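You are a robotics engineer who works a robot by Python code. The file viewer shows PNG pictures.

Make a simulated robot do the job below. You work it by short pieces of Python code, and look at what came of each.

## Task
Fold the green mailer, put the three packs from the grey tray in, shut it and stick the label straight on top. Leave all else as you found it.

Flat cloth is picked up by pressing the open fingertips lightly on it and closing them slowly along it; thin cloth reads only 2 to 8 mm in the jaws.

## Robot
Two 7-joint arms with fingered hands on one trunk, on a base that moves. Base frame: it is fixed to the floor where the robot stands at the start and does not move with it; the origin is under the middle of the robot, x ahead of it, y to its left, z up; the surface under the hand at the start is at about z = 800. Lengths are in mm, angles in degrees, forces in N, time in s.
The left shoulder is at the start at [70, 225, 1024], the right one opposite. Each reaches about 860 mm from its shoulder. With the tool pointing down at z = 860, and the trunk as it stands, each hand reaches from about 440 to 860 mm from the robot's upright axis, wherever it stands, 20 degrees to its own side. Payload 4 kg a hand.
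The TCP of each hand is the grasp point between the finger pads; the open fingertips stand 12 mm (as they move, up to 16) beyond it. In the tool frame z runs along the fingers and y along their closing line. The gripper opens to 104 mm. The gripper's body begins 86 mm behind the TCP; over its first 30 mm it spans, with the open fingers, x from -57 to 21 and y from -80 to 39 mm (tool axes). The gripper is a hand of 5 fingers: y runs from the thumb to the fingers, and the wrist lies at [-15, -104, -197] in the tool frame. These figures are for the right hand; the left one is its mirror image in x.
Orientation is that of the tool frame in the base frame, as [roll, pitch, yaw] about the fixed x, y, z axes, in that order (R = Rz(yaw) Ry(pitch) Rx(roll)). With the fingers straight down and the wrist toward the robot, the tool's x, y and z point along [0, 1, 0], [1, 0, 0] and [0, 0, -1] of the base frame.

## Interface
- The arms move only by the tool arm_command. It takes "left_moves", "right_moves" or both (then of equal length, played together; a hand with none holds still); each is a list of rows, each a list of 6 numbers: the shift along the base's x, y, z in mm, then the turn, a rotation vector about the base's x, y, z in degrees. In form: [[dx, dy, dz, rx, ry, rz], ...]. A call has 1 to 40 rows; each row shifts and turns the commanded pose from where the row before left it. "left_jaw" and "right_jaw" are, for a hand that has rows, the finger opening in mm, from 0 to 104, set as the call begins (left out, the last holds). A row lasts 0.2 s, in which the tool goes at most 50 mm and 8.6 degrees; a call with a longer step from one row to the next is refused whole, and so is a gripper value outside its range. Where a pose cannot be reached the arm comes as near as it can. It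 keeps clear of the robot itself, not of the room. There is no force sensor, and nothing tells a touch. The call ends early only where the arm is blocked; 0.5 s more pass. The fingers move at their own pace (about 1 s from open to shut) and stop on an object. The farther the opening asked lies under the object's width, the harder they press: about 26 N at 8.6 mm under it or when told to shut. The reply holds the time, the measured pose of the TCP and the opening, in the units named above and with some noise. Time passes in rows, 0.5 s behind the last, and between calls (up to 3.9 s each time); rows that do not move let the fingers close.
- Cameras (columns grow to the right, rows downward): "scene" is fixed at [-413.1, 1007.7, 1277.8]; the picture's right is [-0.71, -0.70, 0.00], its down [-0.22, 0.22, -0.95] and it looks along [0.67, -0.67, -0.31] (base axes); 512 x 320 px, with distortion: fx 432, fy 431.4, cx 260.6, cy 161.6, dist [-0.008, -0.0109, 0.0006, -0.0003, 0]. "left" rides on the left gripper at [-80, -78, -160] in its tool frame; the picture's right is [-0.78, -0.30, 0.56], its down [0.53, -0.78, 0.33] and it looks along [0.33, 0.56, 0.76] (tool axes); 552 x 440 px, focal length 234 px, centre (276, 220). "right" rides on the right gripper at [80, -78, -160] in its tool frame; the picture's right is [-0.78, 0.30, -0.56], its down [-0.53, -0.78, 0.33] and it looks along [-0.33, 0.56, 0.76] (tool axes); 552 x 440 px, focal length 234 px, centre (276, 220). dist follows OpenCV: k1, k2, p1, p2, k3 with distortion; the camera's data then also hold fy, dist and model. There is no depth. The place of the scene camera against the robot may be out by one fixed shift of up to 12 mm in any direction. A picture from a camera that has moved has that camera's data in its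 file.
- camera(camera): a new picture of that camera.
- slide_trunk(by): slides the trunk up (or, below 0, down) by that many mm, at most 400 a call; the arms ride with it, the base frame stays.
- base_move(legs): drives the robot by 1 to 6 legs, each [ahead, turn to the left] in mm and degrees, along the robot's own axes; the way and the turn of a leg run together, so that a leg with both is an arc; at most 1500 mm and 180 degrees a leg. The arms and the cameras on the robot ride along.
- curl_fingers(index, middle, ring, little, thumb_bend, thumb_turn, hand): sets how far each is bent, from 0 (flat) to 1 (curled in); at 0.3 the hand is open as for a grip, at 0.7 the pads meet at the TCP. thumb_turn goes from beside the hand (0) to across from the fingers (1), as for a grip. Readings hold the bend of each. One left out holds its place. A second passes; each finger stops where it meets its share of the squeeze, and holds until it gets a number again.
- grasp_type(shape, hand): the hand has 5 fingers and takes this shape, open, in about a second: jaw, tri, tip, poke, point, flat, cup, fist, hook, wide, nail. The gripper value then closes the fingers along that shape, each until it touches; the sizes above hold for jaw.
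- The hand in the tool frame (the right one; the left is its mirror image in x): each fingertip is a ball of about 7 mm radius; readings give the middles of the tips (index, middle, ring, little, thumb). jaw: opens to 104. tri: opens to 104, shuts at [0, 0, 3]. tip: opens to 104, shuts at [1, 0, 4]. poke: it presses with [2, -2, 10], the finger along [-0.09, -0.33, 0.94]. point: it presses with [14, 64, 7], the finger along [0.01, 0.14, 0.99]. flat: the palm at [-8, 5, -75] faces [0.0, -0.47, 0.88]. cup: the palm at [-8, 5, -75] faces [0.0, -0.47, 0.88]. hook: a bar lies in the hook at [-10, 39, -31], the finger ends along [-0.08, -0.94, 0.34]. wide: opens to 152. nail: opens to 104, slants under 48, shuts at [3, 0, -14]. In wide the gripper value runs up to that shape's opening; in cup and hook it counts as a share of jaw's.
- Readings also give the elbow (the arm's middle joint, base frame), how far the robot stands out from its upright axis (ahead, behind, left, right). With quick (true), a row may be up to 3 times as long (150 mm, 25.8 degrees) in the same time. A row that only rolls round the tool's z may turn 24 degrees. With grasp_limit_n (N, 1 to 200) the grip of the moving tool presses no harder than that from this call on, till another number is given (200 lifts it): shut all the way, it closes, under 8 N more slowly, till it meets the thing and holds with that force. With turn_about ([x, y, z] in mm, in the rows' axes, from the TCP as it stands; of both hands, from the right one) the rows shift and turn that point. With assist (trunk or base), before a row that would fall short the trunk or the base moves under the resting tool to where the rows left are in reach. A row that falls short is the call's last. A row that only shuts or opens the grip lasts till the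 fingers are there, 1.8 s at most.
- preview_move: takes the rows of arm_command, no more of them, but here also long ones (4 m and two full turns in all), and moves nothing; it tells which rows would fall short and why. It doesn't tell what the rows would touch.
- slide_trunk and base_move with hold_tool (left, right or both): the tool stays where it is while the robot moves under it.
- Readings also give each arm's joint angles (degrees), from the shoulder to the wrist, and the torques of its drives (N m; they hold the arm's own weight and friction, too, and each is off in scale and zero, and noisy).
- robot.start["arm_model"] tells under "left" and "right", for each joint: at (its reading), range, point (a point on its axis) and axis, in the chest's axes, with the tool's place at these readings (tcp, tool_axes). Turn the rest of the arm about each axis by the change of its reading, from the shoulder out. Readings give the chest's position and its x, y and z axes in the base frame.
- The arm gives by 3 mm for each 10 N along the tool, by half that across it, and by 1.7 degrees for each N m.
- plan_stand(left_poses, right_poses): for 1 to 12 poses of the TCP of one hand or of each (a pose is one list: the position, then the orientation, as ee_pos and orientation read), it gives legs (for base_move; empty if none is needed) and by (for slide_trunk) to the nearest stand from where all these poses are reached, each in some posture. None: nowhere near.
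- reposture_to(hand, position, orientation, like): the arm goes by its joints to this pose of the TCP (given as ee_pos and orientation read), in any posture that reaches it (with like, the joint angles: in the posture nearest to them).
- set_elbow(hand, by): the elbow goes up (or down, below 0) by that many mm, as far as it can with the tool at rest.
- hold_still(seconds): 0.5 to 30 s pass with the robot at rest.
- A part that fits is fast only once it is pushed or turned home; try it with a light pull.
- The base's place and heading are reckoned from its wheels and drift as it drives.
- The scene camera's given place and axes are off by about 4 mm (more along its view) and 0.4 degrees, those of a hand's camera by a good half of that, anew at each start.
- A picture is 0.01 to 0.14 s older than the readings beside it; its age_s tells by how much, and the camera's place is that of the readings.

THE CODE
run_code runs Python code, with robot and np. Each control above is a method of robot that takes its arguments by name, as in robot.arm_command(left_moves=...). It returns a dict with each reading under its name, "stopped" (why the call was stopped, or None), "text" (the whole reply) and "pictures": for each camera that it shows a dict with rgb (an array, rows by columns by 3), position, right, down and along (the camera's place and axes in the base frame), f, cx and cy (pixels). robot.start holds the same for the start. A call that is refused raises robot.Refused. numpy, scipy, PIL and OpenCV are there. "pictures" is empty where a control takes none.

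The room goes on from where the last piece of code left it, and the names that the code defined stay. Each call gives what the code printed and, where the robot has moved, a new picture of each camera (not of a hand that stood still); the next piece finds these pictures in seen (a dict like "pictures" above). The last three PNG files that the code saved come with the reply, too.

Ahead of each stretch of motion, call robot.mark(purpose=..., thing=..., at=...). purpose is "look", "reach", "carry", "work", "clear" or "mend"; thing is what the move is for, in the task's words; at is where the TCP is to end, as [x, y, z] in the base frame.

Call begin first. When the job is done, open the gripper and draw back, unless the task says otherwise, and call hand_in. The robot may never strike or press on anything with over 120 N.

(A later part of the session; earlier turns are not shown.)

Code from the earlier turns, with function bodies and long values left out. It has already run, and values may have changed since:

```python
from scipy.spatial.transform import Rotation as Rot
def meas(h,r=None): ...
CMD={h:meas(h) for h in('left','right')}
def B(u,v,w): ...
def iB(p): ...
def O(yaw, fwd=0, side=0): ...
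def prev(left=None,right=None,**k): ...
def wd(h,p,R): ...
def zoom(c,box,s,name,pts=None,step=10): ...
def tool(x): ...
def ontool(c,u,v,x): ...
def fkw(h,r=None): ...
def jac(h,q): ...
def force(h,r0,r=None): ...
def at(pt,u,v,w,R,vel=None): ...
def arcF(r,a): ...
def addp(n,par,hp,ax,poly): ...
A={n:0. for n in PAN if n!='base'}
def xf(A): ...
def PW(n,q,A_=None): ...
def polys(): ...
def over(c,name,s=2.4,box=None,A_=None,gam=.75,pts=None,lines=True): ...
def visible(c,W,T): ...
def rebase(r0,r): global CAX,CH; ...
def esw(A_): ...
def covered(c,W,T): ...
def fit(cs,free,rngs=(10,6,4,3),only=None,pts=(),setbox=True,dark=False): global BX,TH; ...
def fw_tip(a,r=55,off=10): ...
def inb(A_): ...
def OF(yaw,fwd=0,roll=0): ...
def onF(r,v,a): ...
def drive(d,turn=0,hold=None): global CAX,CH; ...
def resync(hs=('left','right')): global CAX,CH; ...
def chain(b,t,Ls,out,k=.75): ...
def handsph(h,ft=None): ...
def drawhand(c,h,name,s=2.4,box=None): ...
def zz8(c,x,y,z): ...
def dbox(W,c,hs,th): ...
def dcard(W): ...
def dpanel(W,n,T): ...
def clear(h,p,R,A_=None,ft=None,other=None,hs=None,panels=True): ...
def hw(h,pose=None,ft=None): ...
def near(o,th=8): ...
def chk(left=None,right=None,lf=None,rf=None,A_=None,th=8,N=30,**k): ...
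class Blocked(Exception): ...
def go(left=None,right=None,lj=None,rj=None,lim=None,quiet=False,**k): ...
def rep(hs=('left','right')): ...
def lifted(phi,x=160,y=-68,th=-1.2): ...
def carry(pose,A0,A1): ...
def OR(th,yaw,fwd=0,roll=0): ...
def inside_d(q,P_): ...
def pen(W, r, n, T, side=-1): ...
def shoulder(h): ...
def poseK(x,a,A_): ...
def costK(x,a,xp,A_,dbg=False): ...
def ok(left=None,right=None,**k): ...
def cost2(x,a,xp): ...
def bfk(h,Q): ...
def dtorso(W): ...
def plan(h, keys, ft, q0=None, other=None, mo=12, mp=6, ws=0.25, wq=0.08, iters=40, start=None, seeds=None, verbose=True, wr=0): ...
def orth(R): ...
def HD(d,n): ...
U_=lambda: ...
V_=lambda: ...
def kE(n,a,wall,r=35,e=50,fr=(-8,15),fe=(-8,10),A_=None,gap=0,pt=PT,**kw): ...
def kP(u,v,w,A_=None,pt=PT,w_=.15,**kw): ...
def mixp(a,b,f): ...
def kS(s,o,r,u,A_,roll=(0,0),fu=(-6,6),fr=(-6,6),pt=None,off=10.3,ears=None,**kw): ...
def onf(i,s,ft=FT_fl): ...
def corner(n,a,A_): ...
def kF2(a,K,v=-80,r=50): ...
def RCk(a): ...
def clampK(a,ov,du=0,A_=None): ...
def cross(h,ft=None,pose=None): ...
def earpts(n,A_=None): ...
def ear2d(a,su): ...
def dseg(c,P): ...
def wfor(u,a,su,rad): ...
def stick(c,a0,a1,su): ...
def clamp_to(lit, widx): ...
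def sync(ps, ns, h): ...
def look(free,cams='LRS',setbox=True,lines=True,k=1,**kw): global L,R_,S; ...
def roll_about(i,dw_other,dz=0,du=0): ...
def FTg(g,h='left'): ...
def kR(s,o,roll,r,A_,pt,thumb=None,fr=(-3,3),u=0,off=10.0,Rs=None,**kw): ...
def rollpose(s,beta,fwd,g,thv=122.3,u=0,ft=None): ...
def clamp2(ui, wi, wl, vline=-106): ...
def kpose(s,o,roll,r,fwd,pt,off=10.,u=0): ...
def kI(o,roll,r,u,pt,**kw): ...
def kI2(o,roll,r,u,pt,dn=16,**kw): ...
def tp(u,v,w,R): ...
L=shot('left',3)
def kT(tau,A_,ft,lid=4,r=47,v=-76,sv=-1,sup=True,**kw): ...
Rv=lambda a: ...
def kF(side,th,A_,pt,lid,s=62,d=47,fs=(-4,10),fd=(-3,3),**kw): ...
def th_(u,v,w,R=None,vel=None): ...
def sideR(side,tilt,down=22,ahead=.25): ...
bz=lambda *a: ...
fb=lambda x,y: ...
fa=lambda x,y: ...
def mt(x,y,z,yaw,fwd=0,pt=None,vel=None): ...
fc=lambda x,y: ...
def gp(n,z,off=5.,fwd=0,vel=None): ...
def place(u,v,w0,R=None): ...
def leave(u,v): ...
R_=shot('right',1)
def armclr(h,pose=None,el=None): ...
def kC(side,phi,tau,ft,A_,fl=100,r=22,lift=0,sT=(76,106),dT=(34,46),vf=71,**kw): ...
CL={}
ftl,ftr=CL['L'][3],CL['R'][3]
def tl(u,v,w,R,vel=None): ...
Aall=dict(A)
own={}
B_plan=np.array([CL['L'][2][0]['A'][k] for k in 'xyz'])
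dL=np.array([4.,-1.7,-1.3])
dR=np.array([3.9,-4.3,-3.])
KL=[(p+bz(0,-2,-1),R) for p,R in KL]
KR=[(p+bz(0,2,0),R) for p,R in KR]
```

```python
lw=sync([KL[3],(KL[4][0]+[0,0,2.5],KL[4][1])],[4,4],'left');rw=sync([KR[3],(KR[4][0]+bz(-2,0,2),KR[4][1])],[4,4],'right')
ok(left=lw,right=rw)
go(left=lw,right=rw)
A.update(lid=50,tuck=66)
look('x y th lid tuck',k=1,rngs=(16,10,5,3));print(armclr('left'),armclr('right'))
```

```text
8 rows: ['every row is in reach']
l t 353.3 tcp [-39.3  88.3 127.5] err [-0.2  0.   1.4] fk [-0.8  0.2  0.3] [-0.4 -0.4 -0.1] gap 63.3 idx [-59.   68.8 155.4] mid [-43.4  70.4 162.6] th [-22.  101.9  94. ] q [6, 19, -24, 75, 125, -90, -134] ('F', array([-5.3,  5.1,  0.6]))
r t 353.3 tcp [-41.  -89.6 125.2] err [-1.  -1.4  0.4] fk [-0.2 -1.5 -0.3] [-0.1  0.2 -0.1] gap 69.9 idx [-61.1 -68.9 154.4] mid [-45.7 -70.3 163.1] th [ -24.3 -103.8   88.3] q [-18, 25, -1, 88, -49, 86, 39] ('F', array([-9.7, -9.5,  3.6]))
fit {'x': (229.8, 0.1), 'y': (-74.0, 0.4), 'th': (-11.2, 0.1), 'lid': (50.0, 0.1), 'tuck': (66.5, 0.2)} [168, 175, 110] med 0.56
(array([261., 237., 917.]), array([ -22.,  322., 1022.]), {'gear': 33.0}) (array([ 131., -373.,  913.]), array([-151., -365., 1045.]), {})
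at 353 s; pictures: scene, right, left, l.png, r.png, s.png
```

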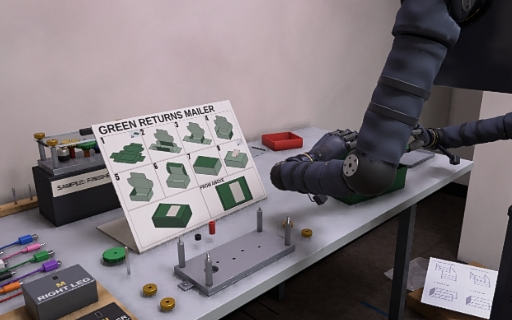

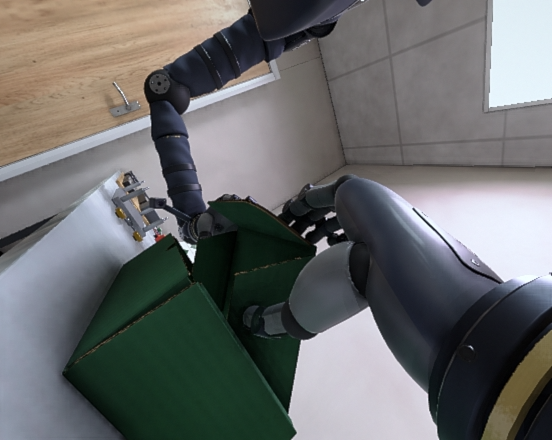

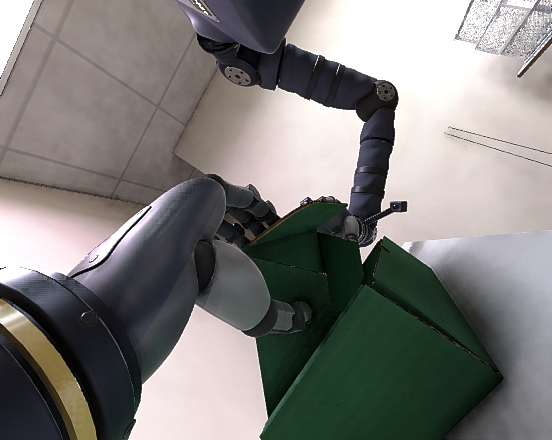

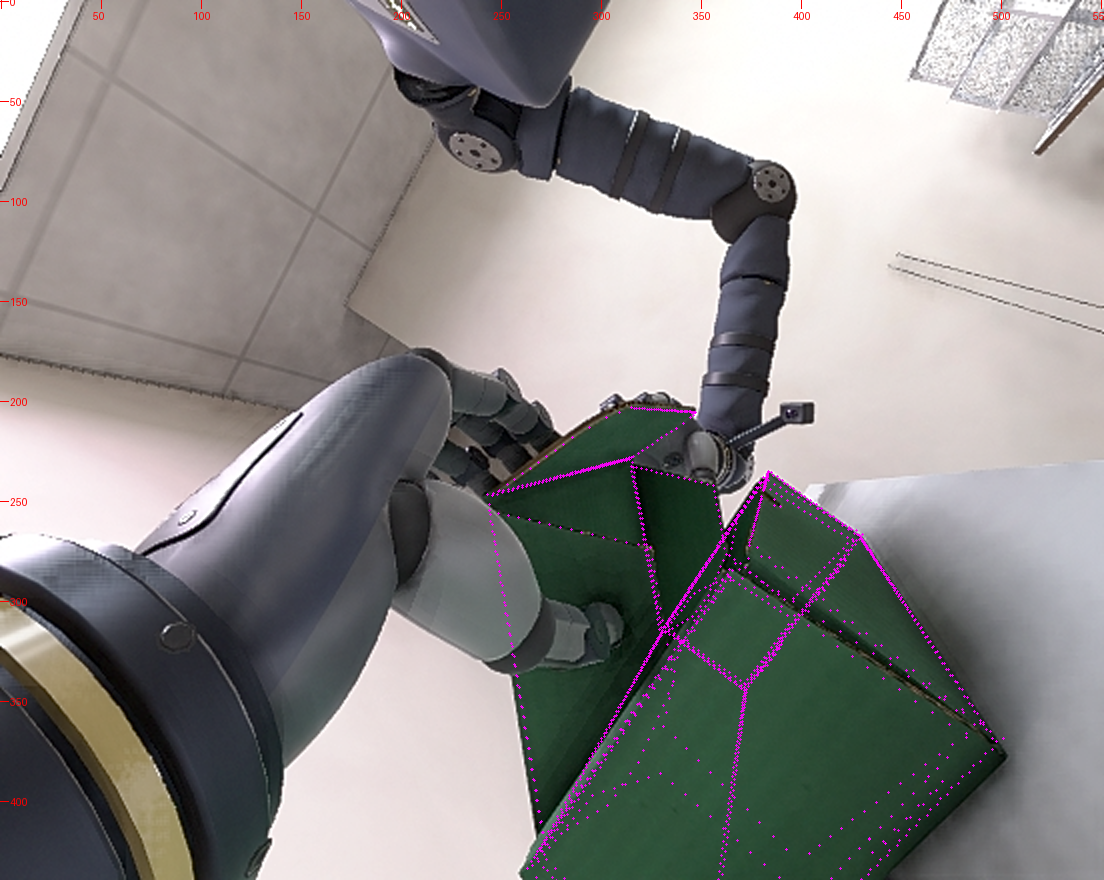

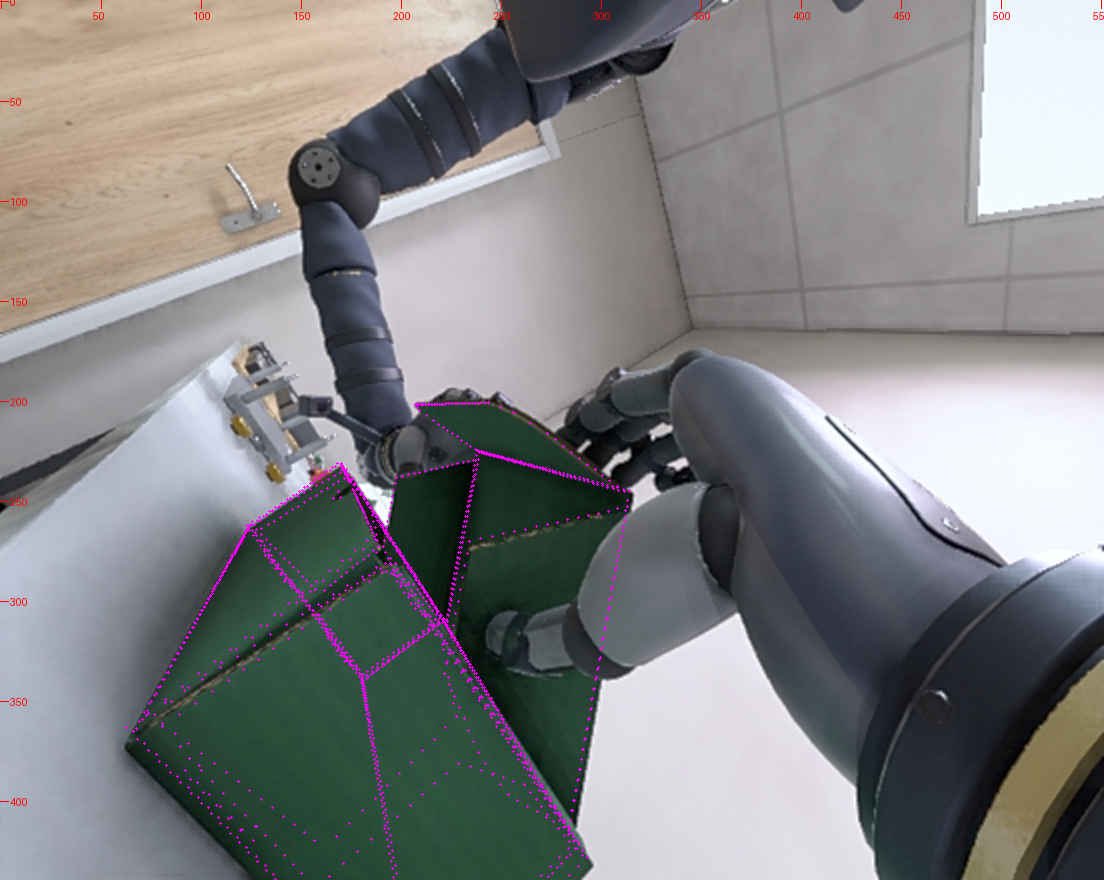

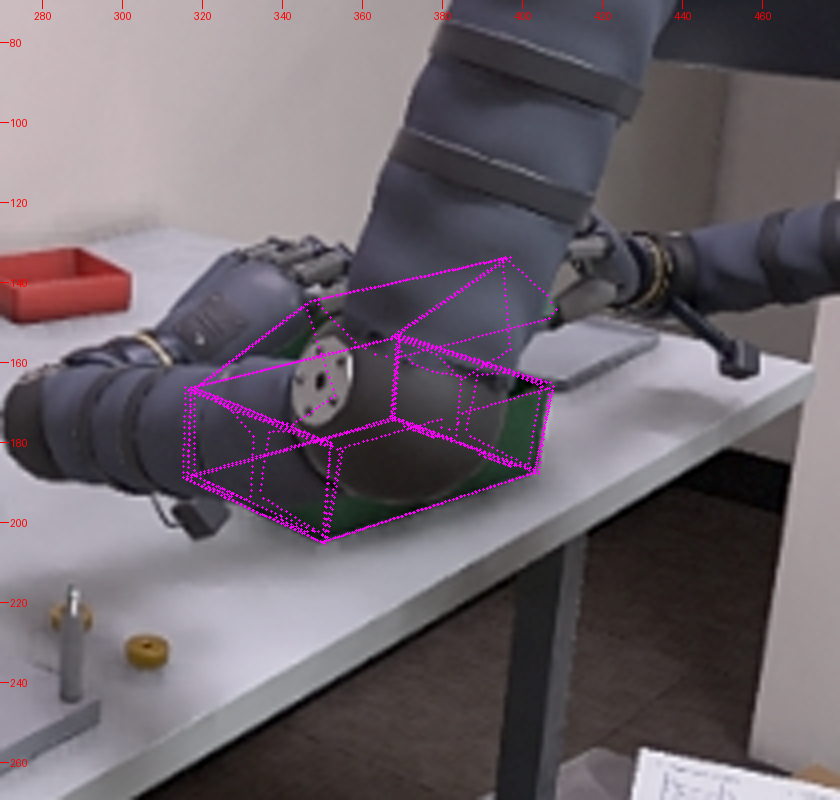

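```python
A.update(flL=90,flR=90,K=90.,lid=49.8)
GP=49;ftP=FTg(GP,'left')-[0,0,4.2];Dp=np.linalg.norm((ftP[1]-ftP[4])[1:])
def lidpts(phi,tau,A_=None):
    A2={**(A_ or A),'tuck':tau};A2['lid']=180-phi-A2['K'];T=xf(A2)
    f=lambda s,o=0:iB(T['lid'][0]@[143+s,0,-10.2-o]+T['lid'][1]);t=lambda r,o=0:iB(T['tuck'][0]@[283.7+r,0,-10.4-o]+T['tuck'][1])
    return f,t,A2
def two(pf,pt,v=0):
    # fingertips at pf, thumb tip toward pt (box frame, side view)
    d=pf-pt;d0=ftP[1]-ftP[4];fw=np.degrees(np.arctan2(d[2],d[0])+np.arctan2(d0[2],d0[1]));R=O(90,fw)
    return (B(pf[0],v,pf[2])-R@(ftP[1]*[0,1,1]),R),fw
def corner(phi,tau,r,o=0,ot=0,v=0):
    f,t,A2=lidpts(phi,tau);pt=t(r,ot);ss=np.arange(60,138,.25);s=ss[np.argmin([abs(np.linalg.norm(f(q,o)-pt)-Dp) for q in ss])]
    k,fw=two(f(s,o),pt,v);tip=iB(PW('tuck',[348.6,0],A2))
    print(f'phi {phi} tau {tau} r {r} s {s} fwd {fw:.0f} thumb',pt.round(0),'fingers',f(s,o).round(0),'tip',tip.round(0),near(clear('left',*k,A2,ft=ftP),5))
    return k,A2
CP=[corner(40.2,66.5,32,o=10,ot=12),corner(39.5,66.5,32,o=0,ot=1),corner(37,85,39),corner(34,102,42),corner(27,102,40),corner(20,101,35)]
print(iB(PW('F',[-143,0])),iB(PW('F',[-143,0,-3])))
```

```text
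phi 40.2 tau 66.5 r 32 s 123.0 fwd -0 thumb [-74.   0. 166.] fingers [-10.   0. 165.] tip [-94.  -0. 132.] {}
phi 39.5 tau 66.5 r 32 s 109.0 fwd -6 thumb [-70.  -0. 155.] fingers [ -7.   0. 147.] tip [-94.   0. 130.] {'lid': (-0.1, 'mid3'), 'tuck': (0.9, 'th3')}
phi 37 tau 85 r 39 s 110.25 fwd 12 thumb [-74.   0. 132.] fingers [-11.  -0. 144.] tip [-84.   0. 106.] {'lid': (-0.1, 'mid3'), 'tuck': (-0.1, 'th3')}
phi 34 tau 102 r 42 s 104.25 fwd 22 thumb [-70.  -0. 114.] fingers [-10.   0. 136.] tip [-69.   0.  89.] {'lid': (-0.1, 'mid3'), 'tuck': (-0.1, 'th3')}
phi 27 tau 102 r 40 s 102.0 fwd 26 thumb [-73.   0.  98.] fingers [-15.   0. 125.] tip [-70.   0.  71.] {'lid': (-0.1, 'mid3'), 'tuck': (-0.1, 'th3')}
phi 20 tau 101 r 35 s 98.0 fwd 26 thumb [-75.   0.  86.] fingers [-17.   0. 113.] tip [-70.   0.  54.] {'lid': (-0.1, 'mid3'), 'tuck': (-0.1, 'th3')}
[-79.11692581   0.          70.10015781] [-82.09509685   0.          69.73891378]
at 353 s; pictures: none, as the robot has not moved
```

```python
pl,Rl=CMD['left'];pr,Rc=CMD['right']
Ru=lambda a:Rot.from_rotvec(U_()*np.radians(a)).as_matrix()
def rot_about(k,pt,Q,d=(0,0,0)):
    c=k[0]+k[1]@pt;return (c+Q@(k[0]-c)+bz(*d),Q@k[1])
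eR=rot_about((pr,Rc),ftr[0],Ru(-10),(0,-3,0));print(iB(eR[0]+eR[1]@ftr[4]).round(0),iB(eR[0]+eR[1]@ftr[0]).round(0))
H0=CP[0][0]
l1=(pl+bz(0,18,3),Rl);l2=(pl+bz(-2,42,32),mixp((0,Rl),(0,H0[1]),.15)[1]);l3=(B(-50,95,205),mixp((0,Rl),(0,H0[1]),.6)[1]);l4=(H0[0]+bz(0,22,18),mixp((0,Rl),(0,H0[1]),.92)[1])
print(np.degrees(Rot.from_matrix(H0[1]@Rl.T).magnitude()))
lw=sync([l1,l2,l3,l4,H0],[2,2,5,4,2],'left');rw=sync([eR,(eR[0]+[0,0,.01],eR[1])],[2,13],'right')
chk(left=lw,right=rw,lf=FTg(60,'left')-[0,0,3.6],rf=ftr,N=100,th=14,w=8.4);r=prev(left=lw,right=rw,w=8.4)
sv_=dict(CMD);CMD['left']=H0;CMD['right']=eR
RBr=O(184,18);pBr=B(88,-40,42)
r1=(eR[0]+bz(6,-22,14),eR[1]);r2=(B(20,-150,170),mixp((0,eR[1]),(0,RBr),.4)[1]);r3=(B(100,-85,130),mixp((0,eR[1]),(0,RBr),.92)[1]);r4=(pBr+bz(9,0,15),RBr)
chk(right=[r1,r2,r3,r4,(pBr,RBr)],lf=ftP,rf=ftr,N=100,th=14,w=8.4);print(np.degrees(Rot.from_matrix(RBr@eR[1].T).magnitude()))
for k,A2 in CP:print(clear('left',*k,A2,ft=ftP,other=hw('right',(pBr,RBr),ftr))['hand'],near(clear('right',pBr,RBr,A2,ft=ftr),8))
CMD.update(sv_)
```

```text
[ -22. -117.   95.] [-60. -70. 156.]
119.67673892008006
 chk left {'lid': (-3.1, 'mid3', 0.04), 'tuck': (-8.0, 'mid3', 0.0), 'flL': (-8.7, 'th3', 0.01), 'oL': (8.6, 'th2', 0.0), 'sL': (8.4, 'th2', 0.0), 'iL': (11.3, 'th3', 0.0)}
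 chk right {'lid': (0.6, 'mid3', 0.0), 'tuck': (-3.7, 'idx3', 0.0), 'eFR': (10.7, 'th3', 0.0), 'flR': (-8.5, 'th3', 0.0), 'oR': (5.1, 'th3', 0.0), 'sR': (4.8, 'th3', 0.0), 'iR': (6.7, 'th3', 0.0)}
18 rows: ["left hand would fall short: row 14 (row 14: the arm would meet the robot's body; short by 12.0 mm and 6.0 degrees; another posture of the arm reaches the last pose; with assist the robot looks for a place from which the rows are in reach)"]
 chk right {'K': (-2.9, 'idx2', 1.0), 'lid': (-2.5, 'idx2', 1.0), 'tuck': (-3.7, 'idx3', 0.0), 'eKR': (3.2, 'th1', 1.0), 'flR': (5.5, 'th1', 1.0), 'oR': (3.0, 'th1', 1.0), 'sR': (5.1, 'th1', 1.0), 'iR': (5.1, 'th1', 1.0)}
47.40767166358008
(83.2, 'idx2') {'K': (-2.9, 'idx2'), 'lid': (-2.5, 'idx2'), 'eKR': (3.2, 'th1'), 'flR': (5.5, 'th1'), 'oR': (3.0, 'th1'), 'sR': (5.1, 'th1'), 'iR': (5.1, 'th1')}
(71.4, 'idx2') {'K': (-2.9, 'idx2'), 'lid': (-2.5, 'idx2'), 'eKR': (3.2, 'th1'), 'flR': (5.6, 'th1'), 'oR': (3.0, 'th1'), 'sR': (5.1, 'th1'), 'iR': (5.1, 'th1')}
(79.1, 'idx3') {'K': (-2.9, 'idx2'), 'lid': (-2.5, 'idx2'), 'eKR': (3.2, 'th1'), 'flR': (5.6, 'th1'), 'oR': (3.0, 'th1'), 'sR': (5.1, 'th1'), 'iR': (5.1, 'th1')}
(76.8, 'idx3') {'K': (-2.9, 'idx2'), 'lid': (-2.5, 'idx2'), 'eKR': (3.2, 'th1'), 'flR': (5.7, 'th1'), 'oR': (3.0, 'th1'), 'sR': (5.1, 'th1'), 'iR': (5.1, 'th1')}
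(79.8, 'idx3') {'K': (-2.9, 'idx2'), 'lid': (-2.4, 'idx2'), 'eKR': (3.2, 'th1'), 'flR': (5.9, 'th1'), 'oR': (3.0, 'th1'), 'sR': (5.1, 'th1'), 'iR': (5.1, 'th1')}
(79.4, 'mid2') {'K': (-2.9, 'idx2'), 'lid': (-2.4, 'idx2'), 'eKR': (3.2, 'th1'), 'flR': (6.1, 'th1'), 'oR': (3.0, 'th1'), 'sR': (5.1, 'th1'), 'iR': (5.1, 'th1')}
at 353 s; pictures: scene
```

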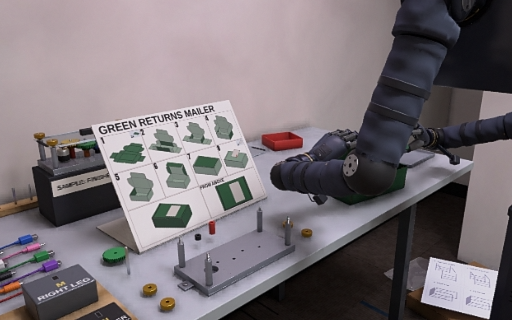

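```python
def corner(phi,tau,r,o=0,ot=0,v=25,yaw=55,ft=None,verb=True,pt=None):
    # thumb tip on the tuck, index..ring row lying on the lid; the hand is turned about the lid's normal
    ft=ftP if ft is None else ft
    f,t,A2=lidpts(phi,tau);pt=(t(r,ot) if pt is None else np.array(pt,float))+[0,v,0];Rl_,tl_=xf(A2)['lid'];n=-Rl_[:,2]
    Q=Rot.from_rotvec(n*np.radians(yaw-90)).as_matrix()
    def pose(fw):R=Q@O(90,fw);return B(*pt)-R@ft[4],R
    fws=np.arange(-25,70,.25);hh=[min(((pose(w_)[0]+pose(w_)[1]@ft[i]-tl_)@n) for i in (0,1)) for w_ in fws]
    fw=fws[np.argmin(abs(np.array(hh)-10.2-o))];k=pose(fw)
    if verb:print(f'phi {phi} tau {tau} r {r} fwd {fw:.0f} thumb',pt.round(0),'s',[round(((k[0]+k[1]@ft[i]-tl_)@Rl_[:,0])-143) for i in range(4)],'mid',iB(k[0]+k[1]@ft[1]).round(0),'wrist',(k[0]+k[1]@[15,-104,-197]).round(0),near(clear('left',*k,A2,ft=ft),5))
    return k,A2
GP=62;ftP=FTg(GP,'left')-[0,0,4.1]
for yaw in (60,45):
    CP=[corner(*a,yaw=yaw) for a in((40.2,66.5,34,10,12),(39.5,66.5,34,0,1),(37,85,40),(34,102,42),(27,102,40),(20,101,35))]
    CP.append(corner(10,95,0,pt=(-92,0,66),yaw=yaw));CP.append(corner(0,90,0,pt=(-81,0,42),yaw=yaw))
    H0=CP[0][0]
    l2=(pl+bz(-2,42,32),mixp((0,Rl),(0,H0[1]),.15)[1]);l3=(B(-50,95,205),mixp((0,Rl),(0,H0[1]),.6)[1]);l4=(H0[0]+bz(0,22,18),mixp((0,Rl),(0,H0[1]),.92)[1])
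    print(np.degrees(Rot.from_matrix(H0[1]@Rl.T).magnitude()));r=prev(left=[l1,l2,l3,l4]+[k for k,_ in CP],w=8.4,v=45)
```

```text
phi 40.2 tau 66.5 r 34 fwd -6 thumb [-76.  25. 165.] s [121, 112, 105, 106] mid [ -2.   2. 158.] wrist [ 159.   63. 1155.] {}
phi 39.5 tau 66.5 r 34 fwd -10 thumb [-72.  25. 154.] s [108, 99, 92, 92] mid [  1.   1. 141.] wrist [ 176.   54. 1148.] {'lid': (-0.2, 'mid3'), 'tuck': (0.9, 'th3')}
phi 37 tau 85 r 40 fwd 3 thumb [-75.  25. 132.] s [105, 96, 89, 92] mid [  0.   4. 136.] wrist [ 133.   75. 1113.] {'lid': (-0.2, 'mid3'), 'tuck': (-0.1, 'th3')}
phi 34 tau 102 r 42 fwd 10 thumb [-70.  25. 114.] s [95, 87, 80, 84] mid [  5.   6. 127.] wrist [ 117.   81. 1085.] {'lid': (-0.1, 'mid3'), 'tuck': (-0.1, 'th3')}
phi 27 tau 102 r 40 fwd 15 thumb [-73.  25.  98.] s [94, 86, 79, 82] mid [ -1.   5. 117.] wrist [  99.   83. 1064.] {'lid': (-0.2, 'mid3'), 'tuck': (-0.1, 'th3')}
phi 20 tau 101 r 35 fwd 17 thumb [-75.  25.  86.] s [92, 84, 77, 79] mid [ -4.   3. 108.] wrist [  90.   80. 1050.] {'lid': (-0.2, 'mid3'), 'tuck': (-0.1, 'th3')}
phi 10 tau 95 r 0 fwd 24 thumb [-92.  25.  66.] s [107, 99, 92, 93] mid [-24.   2.  97.] wrist [  54.   84. 1020.] {'F': (2.8, 'th3'), 'lid': (-0.2, 'mid3')}
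phi 0 tau 90 r 0 fwd 30 thumb [-81.  25.  42.] s [97, 89, 82, 81] mid [-17.   1.  80.] wrist [ 47.  81. 985.] {'F': (-5.2, 'th3'), 'lid': (-0.2, 'mid3'), 'tuck': (2.3, 'th3')}
102.3059736012449
19 rows: ['every row is in reach']
phi 40.2 tau 66.5 r 34 fwd -6 thumb [-76.  25. 165.] s [133, 120, 110, 106] mid [ -8. -13. 163.] wrist [ 187.   90. 1136.] {}
phi 39.5 tau 66.5 r 34 fwd -10 thumb [-72.  25. 154.] s [120, 108, 97, 92] mid [ -6. -15. 146.] wrist [ 202.   78. 1130.] {'lid': (-0.2, 'mid3'), 'tuck': (0.9, 'th3')}
phi 37 tau 85 r 40 fwd 3 thumb [-75.  25. 132.] s [115, 103, 93, 90] mid [ -5. -10. 140.] wrist [ 164.  103. 1094.] {'lid': (-0.2, 'mid3'), 'tuck': (-0.1, 'th3')}
phi 34 tau 102 r 42 fwd 10 thumb [-70.  25. 114.] s [106, 93, 83, 81] mid [ -1.  -7. 130.] wrist [ 151.  111. 1067.] {'lid': (-0.1, 'mid3'), 'tuck': (-0.1, 'th3')}
phi 27 tau 102 r 40 fwd 15 thumb [-73.  25.  98.] s [105, 93, 82, 80] mid [ -7.  -9. 121.] wrist [ 134.  112. 1049.] {'lid': (-0.2, 'mid3'), 'tuck': (-0.1, 'th3')}
phi 20 tau 101 r 35 fwd 17 thumb [-75.  25.  86.] s [104, 91, 81, 78] mid [-11. -11. 110.] wrist [ 124.  107. 1040.] {'lid': (-0.2, 'mid3'), 'tuck': (-0.1, 'th3')}
phi 10 tau 95 r 0 fwd 24 thumb [-92.  25.  66.] s [119, 107, 96, 92] mid [-32. -13.  98.] wrist [  89.  110. 1015.] {'F': (2.8, 'th3'), 'lid': (-0.2, 'mid3')}
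phi 0 tau 90 r 0 fwd 30 thumb [-81.  25.  42.] s [109, 97, 86, 82] mid [-26. -15.  80.] wrist [ 81. 105. 985.] {'F': (-5.2, 'th3'), 'lid': (-0.2, 'mid3'), 'tuck': (2.3, 'th3')}
93.0321245044236
18 rows: ['every row is in reach']
at 353 s; pictures: scene
```

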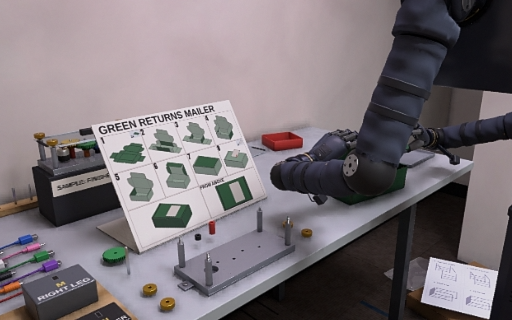

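```python
YW=48
CP=[corner(*a,yaw=YW,v=24,verb=False) for a in((40.2,66.5,34,11,13),(39.5,66.5,34,0,2))]
H0=CP[0][0]
l2=(pl+bz(-2,42,32),mixp((0,Rl),(0,H0[1]),.15)[1]);l3=(B(-48,92,200),mixp((0,Rl),(0,H0[1]),.6)[1]);l4=(H0[0]+bz(0,20,16),mixp((0,Rl),(0,H0[1]),.93)[1])
lw=sync([l1,l2,l3,l4,H0],[2,2,6,4,2],'left');rw=sync([eR,(eR[0]+[0,0,.01],eR[1])],[2,14],'right')
sv_=dict(CMD);CMD['left']=l1;CMD['right']=eR
chk(left=[l2,l3,l4,H0],lf=ftP,rf=ftr,N=100,th=14,w=8.4);print(clear('left',*H0,ft=ftP,other=hw('right',eR,ftr))['hand']);CMD.update(sv_)
ok(left=lw,right=rw,w=8.4)
robot.mark(purpose="reach",thing="tuck flap of the mailer's lid",at=CP[1][0][0].round(0).tolist())
go(left=lw,right=rw,w=8.4,lj=GP)
look('x y th lid tuck',k=1,rngs=(12,8,5,3))
```

```text
chk left {'lid': (-2.1, 'mid3', 0.0), 'tuck': (-4.2, 'mid3', 0.0), 'flL': (8.1, 'th3', 0.0)}
(37.9, 'idx3')
16 rows: ['every row is in reach']
l t 357.1 tcp [-44.1   2.7 171.3] err [-0.9 -0.6  1.2] fk [-1.6 -0.8  0.5] [-0.  -0.3 -0.1] gap 61.0 idx [-16.  -24.5 171.5] mid [ -7.7 -11.4 164.7] th [-77.   23.7 166.7] q [13, 21, -47, 123, 38, -70, 21] ('F', array([-4.6, -2.9, -4.2]))
r t 357.1 tcp [-39.8 -97.7 130.8] err [-0.6 -1.3  1.9] fk [-1.3 -1.2  0.5] [ 0.   0.3 -0. ] gap 70.2 idx [-59.1 -71.7 157.7] mid [-44.4 -72.2 164.8] th [ -22.9 -117.6   96.9] q [-22, 30, 0, 97, -54, 78, 45] ('F', array([ -9.3, -11.2,   3.1]))
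fit {'x': (230.2, 0.2), 'y': (-75.0, 0.3), 'th': (-11.6, 0.1), 'lid': (50.4, 0.1), 'tuck': (62.4, 0.3)} [89, 172, 219] med 0.53
at 357 s; pictures: scene, right, left, l.png, r.png, s.png
```

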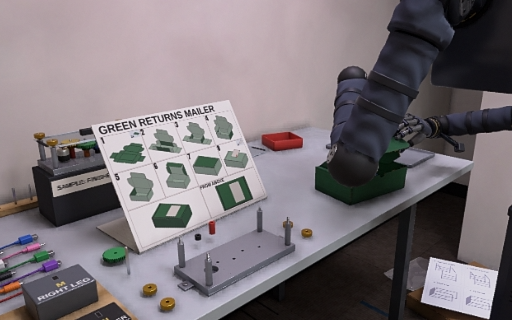

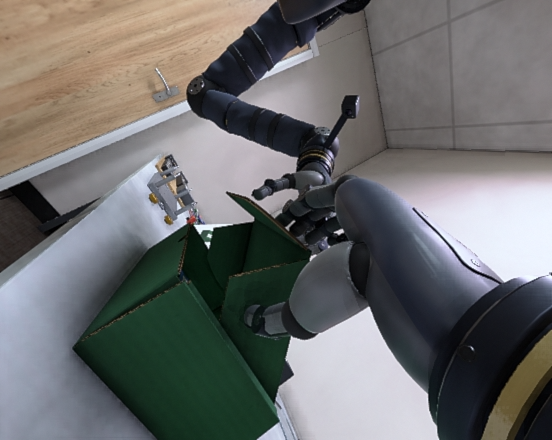

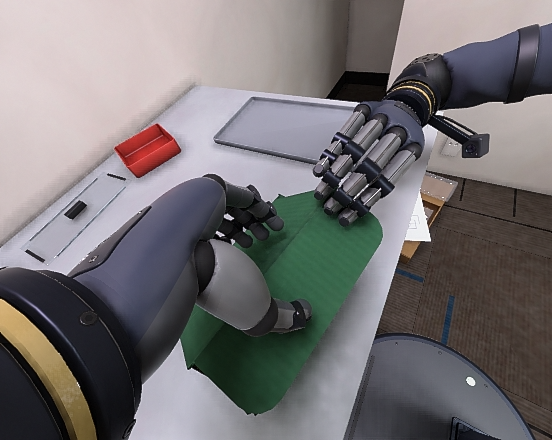

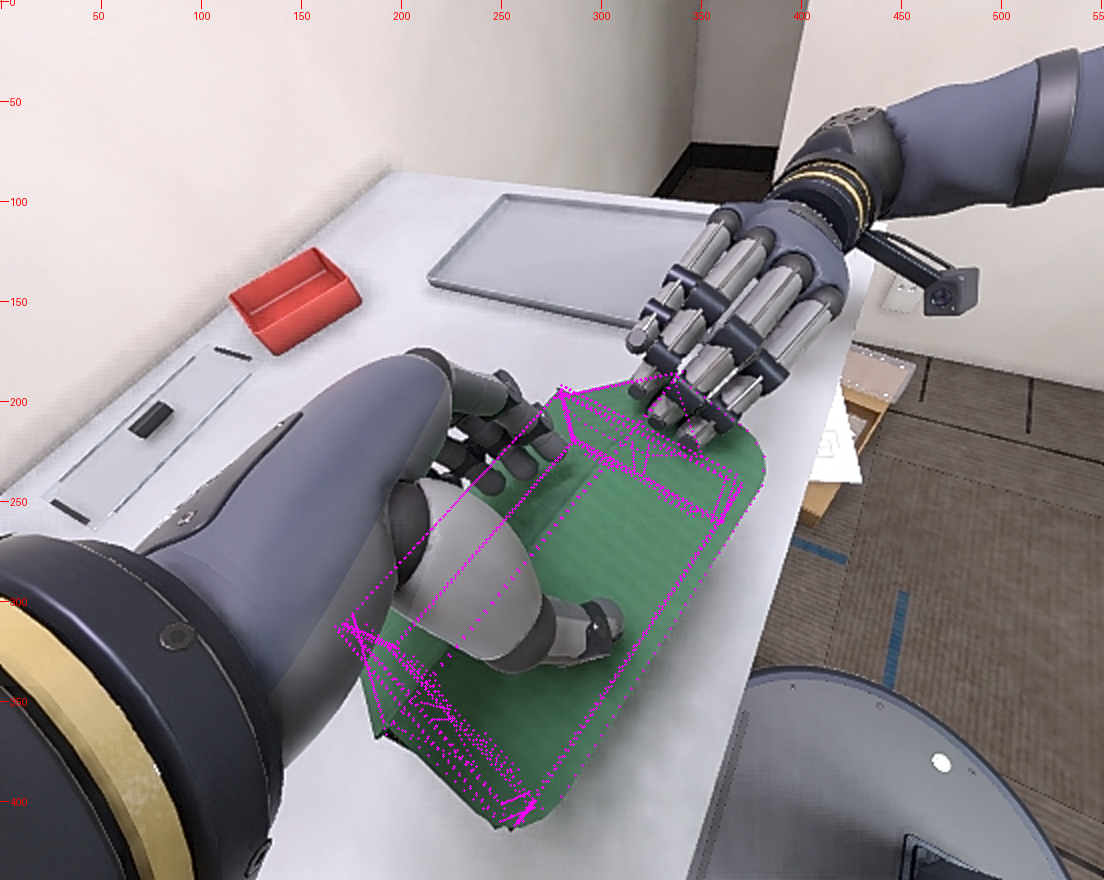

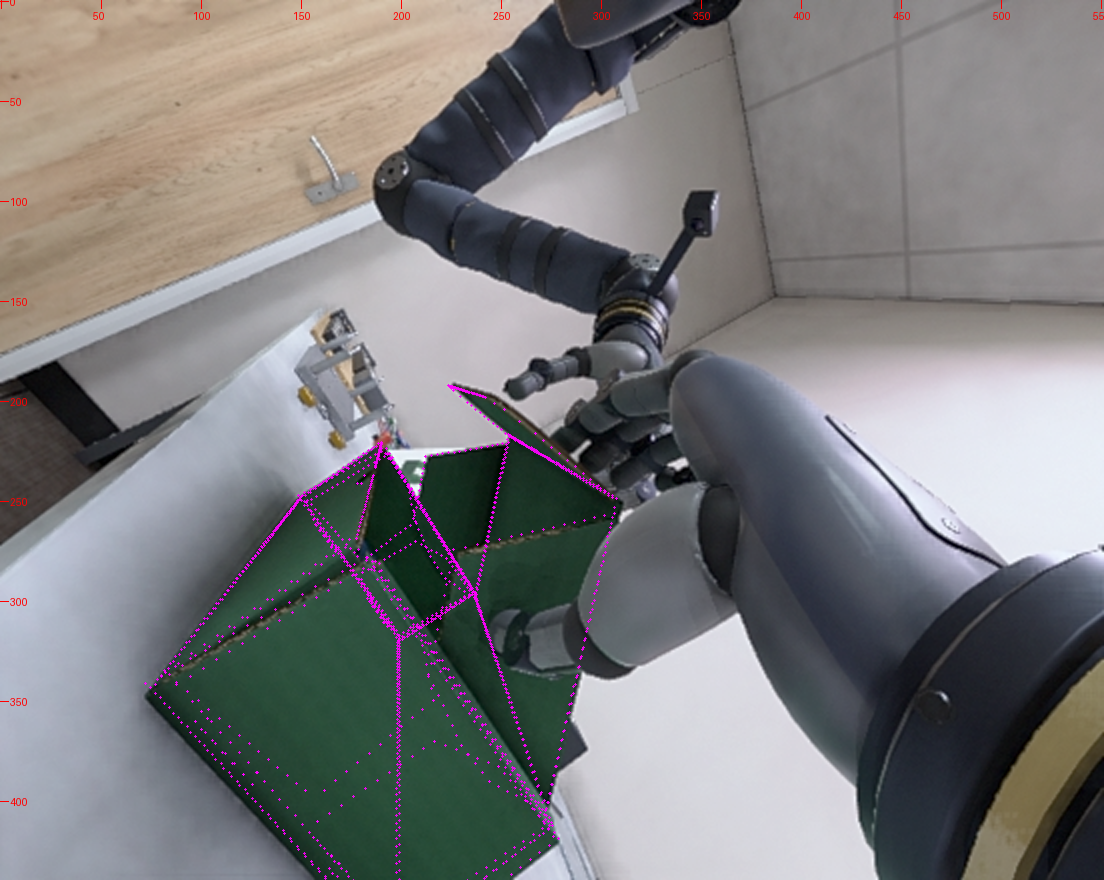

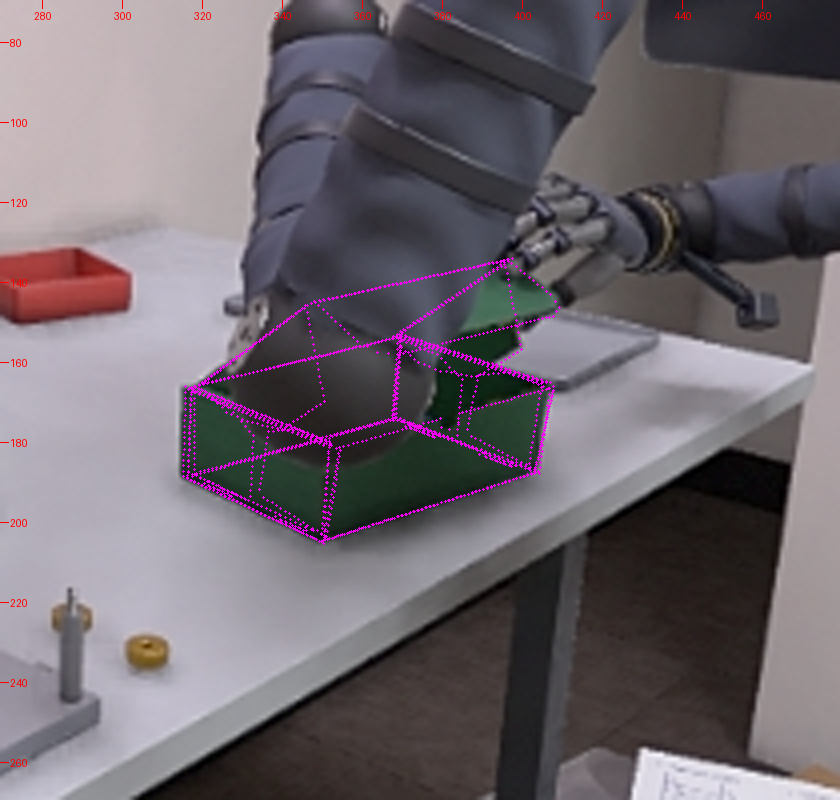

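```python
oL=np.array([.9,.6,-1.2])
k1,A1=corner(38.5,62,34,0,3,yaw=YW,v=24);k1=(k1[0]+oL,k1[1])
RBr=O(184,15);pBr=B(90,-15,42);pr,Rc=CMD['right']
r1=(pr+bz(4,-24,14),Rc);r2=(B(15,-160,165),mixp((0,Rc),(0,RBr),.4)[1]);r3=(B(106,-90,125),mixp((0,Rc),(0,RBr),.92)[1]);r4=(pBr+bz(11,-8,22),RBr)
lw=sync([k1,(k1[0]+[0,0,.01],k1[1])],[2,14],'left');rw=sync([(pr+[0,0,.01],Rc),r1,r2,r3,r4,(pBr+bz(2,0,0),RBr)],[3,1,3,4,3,2],'right')
chk(left=lw,right=rw,lf=ftP,rf=ftr,N=100,th=10,w=8.4)
for k,A2 in [corner(*a,yaw=YW,v=24,verb=False) for a in((38,62,34),(34,102,42),(20,101,35))]:print(clear('left',*k,A2,ft=ftP,other=hw('right',(pBr,RBr),ftr))['hand'])
ok(left=lw,right=rw,w=8.4)
robot.mark(purpose="reach",thing="back wall of the green mailer",at=pBr.round(0).tolist())
go(left=lw,right=rw,w=8.4)
look('x y th lid tuck',k=1,rngs=(10,6,4,3));print(near(clear('right',*meas('right')),8))
```

```text
phi 38.5 tau 62 r 34 fwd -12 thumb [-75.  24. 156.] s [120, 109, 98, 94] mid [ -8. -14. 145.] wrist [ 198.   68. 1138.] {'lid': (-0.1, 'mid3'), 'tuck': (2.9, 'th3')}
 chk left {'lid': (-2.7, 'mid3', 0.13), 'tuck': (-0.2, 'th3', 0.13)}
 chk right {'K': (0.7, 'idx2', 1.0), 'lid': (0.1, 'mid3', 0.0), 'tuck': (-4.5, 'idx3', 0.0), 'flR': (5.0, 'th3', 0.0)}
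(50.1, 'ring2')
(48.7, 'ring2')
(56.6, 'ring2')
16 rows: ['every row is in reach']
l t 360.7 tcp [-43.3   1.7 156.4] err [-1.3 -0.3  1.7] fk [-1.6 -0.4  1.1] [-0.1 -0.3  0.2] gap 62.1 idx [-16.6 -26.8 152.8] mid [ -8.9 -13.  145.9] th [-75.3  24.5 155.6] q [17, 19, -49, 118, 41, -75, 20] ('F', array([-4.9, -2.8, -6.1]))
r t 360.7 tcp [ 92.7 -13.7  42.5] err [1.  1.1 0.5] fk [1.  1.3 0.1] [ 0. -0.  0.] gap 70.7 idx [84.9 27.1 49.3] mid [101.2  27.7  49.2] th [ 95.9 -54.4  28.3] q [19, 30, -36, 84, -95, 59, 107] ('F', array([-3.6, -4. ,  6.7]))
fit {'x': (232.9, 0.1), 'y': (-76.3, 0.1), 'th': (-11.7, 0.1), 'lid': (51.2, 0.1), 'tuck': (51.7, 0.7)} [116, 99, 231] med 0.49
{'K': (-0.6, 'idx2'), 'lid': (-0.5, 'idx2')}
at 361 s; pictures: scene, right, left, l.png, r.png, s.png
```

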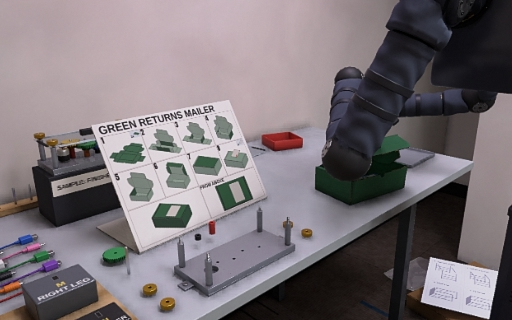

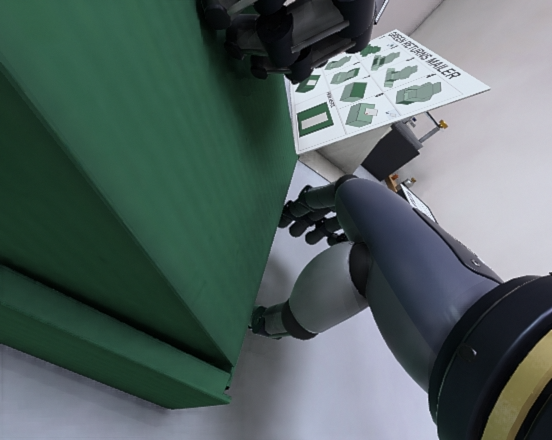

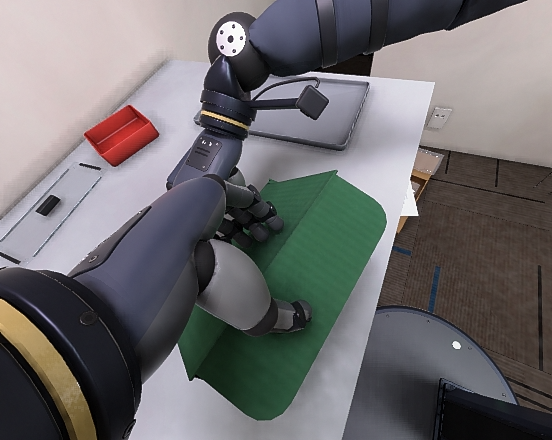

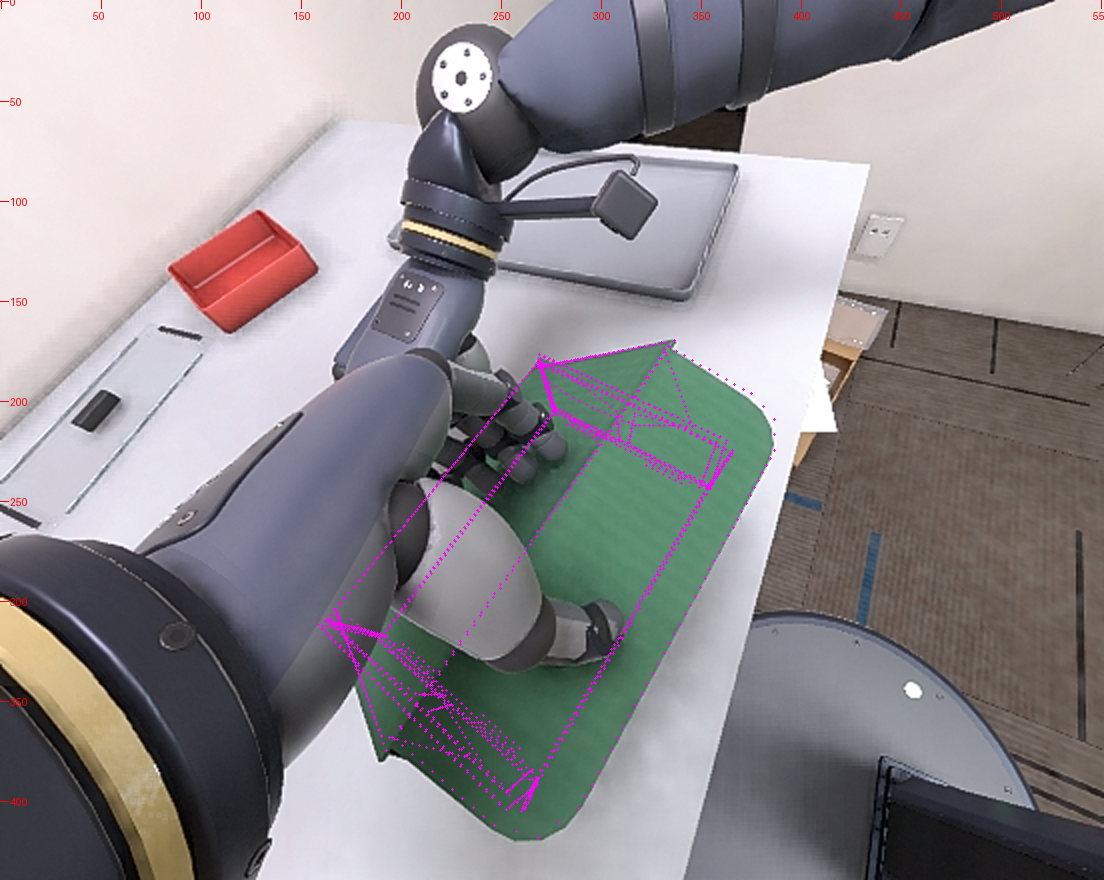

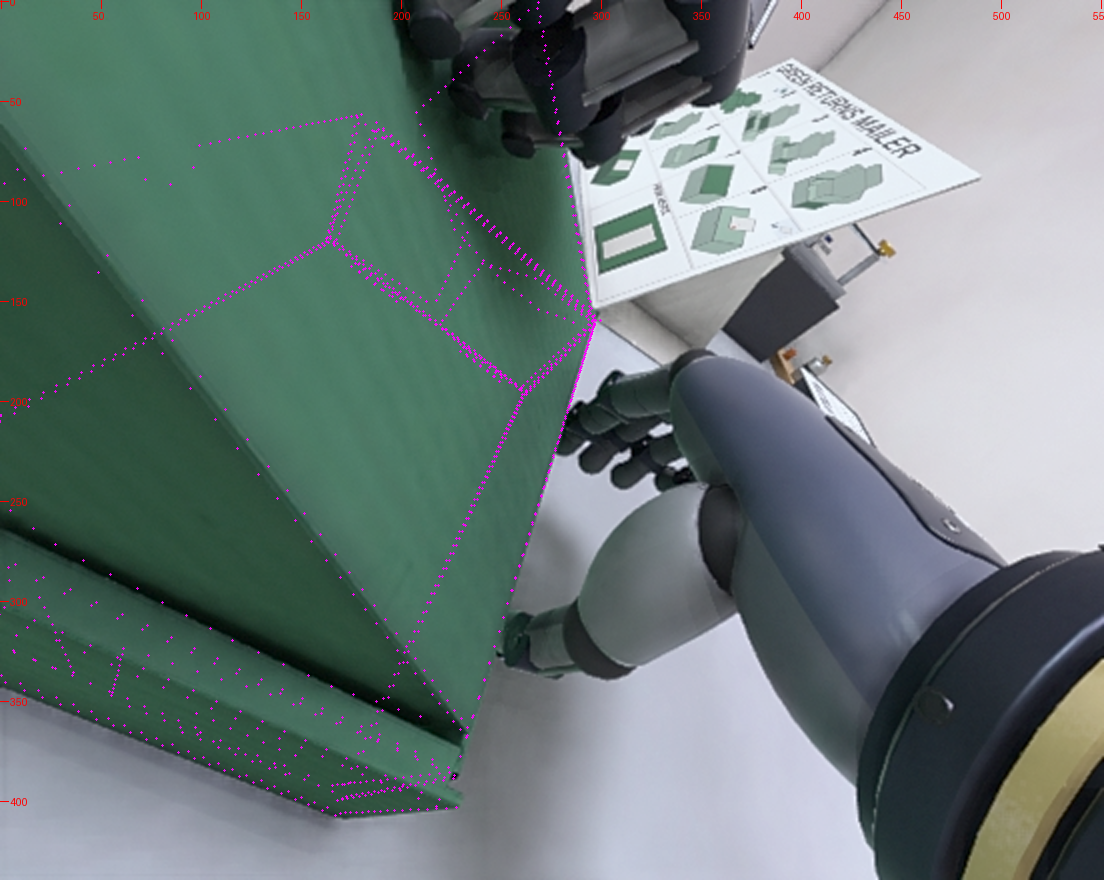

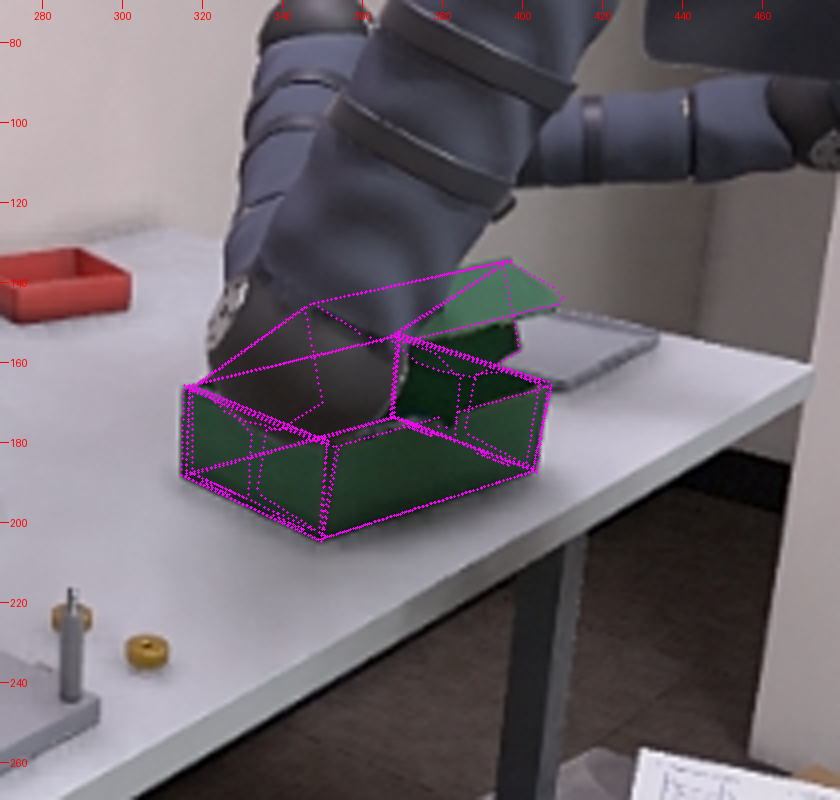

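```python
oL=np.array([1.6,.3,-1.7])
ks=[corner(*a,yaw=YW,v=24) for a in((38,68,38),(37,85,41),(34,104,43))]
lw=[(k[0]+oL,k[1]) for k,_ in ks];ok(left=lw,v=9,w=5)
robot.mark(purpose="work",thing="tuck flap of the mailer's lid",at=lw[-1][0].round(0).tolist())
go(left=lw,v=9,w=5)
A.update(lid=56,tuck=100)
look('x y th lid tuck',k=2,rngs=(12,8,5,3));print(iB(PW('tuck',[348.6,0,-3])).round(1),iB(PW('F',[-143,0])).round(1));rep(['right'])
```

```text
phi 38 tau 68 r 38 fwd -5 thumb [-77.  24. 146.] s [119, 108, 98, 95] mid [ -8. -11. 144.] wrist [ 180.   83. 1122.] {'lid': (0.0, 'mid3'), 'tuck': (-0.1, 'th3')}
phi 37 tau 85 r 41 fwd 4 thumb [-75.  24. 131.] s [114, 102, 93, 91] mid [ -5.  -7. 139.] wrist [ 158.   98. 1096.] {'lid': (-0.1, 'mid3'), 'tuck': (-0.1, 'th3')}
phi 34 tau 104 r 43 fwd 11 thumb [-69.  24. 112.] s [102, 91, 81, 81] mid [  1.  -5. 129.] wrist [ 146.  105. 1067.] {'lid': (-0.1, 'mid3'), 'tuck': (-0.1, 'th3')}
5 rows: ['every row is in reach']
l t 362.2 tcp [-37.6   7.  126.2] err [-2.7  0.2  2.3] fk [-2.1  0.   1. ] [ 0.3  0.3 -0. ] gap 61.5 idx [ -8.6 -17.7 135.4] mid [  0.2  -4.6 129. ] th [-71.1  23.7 112.6] q [2, 25, -47, 119, 31, -45, 12] ('F', array([-6.2,  2.5,  0.2]))
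fit {'x': (236.5, 0.1), 'y': (-78.8, 0.1), 'th': (-11.1, 0.1), 'lid': (59.4, 0.1), 'tuck': (91.0, 0.8)} [136, 99, 112] med 0.45
[-83.4  -0.   86.6] [-79.1   0.   70.1]
r t 362.2 tcp [ 85.3 -11.8  42.8] err [0.6 1.5 0.8] fk [0.9 1.3 0.1] [ 0.  -0.  -0.2] gap 70.7 idx [78.  29.3 49.8] mid [94.3 29.5 49.5] th [ 87.9 -52.5  28.6] q [19, 30, -36, 84, -95, 59, 107] ('F', array([-5. , -3.6,  7.4]))
at 362 s; pictures: scene, left, l.png, r.png, s.png
```

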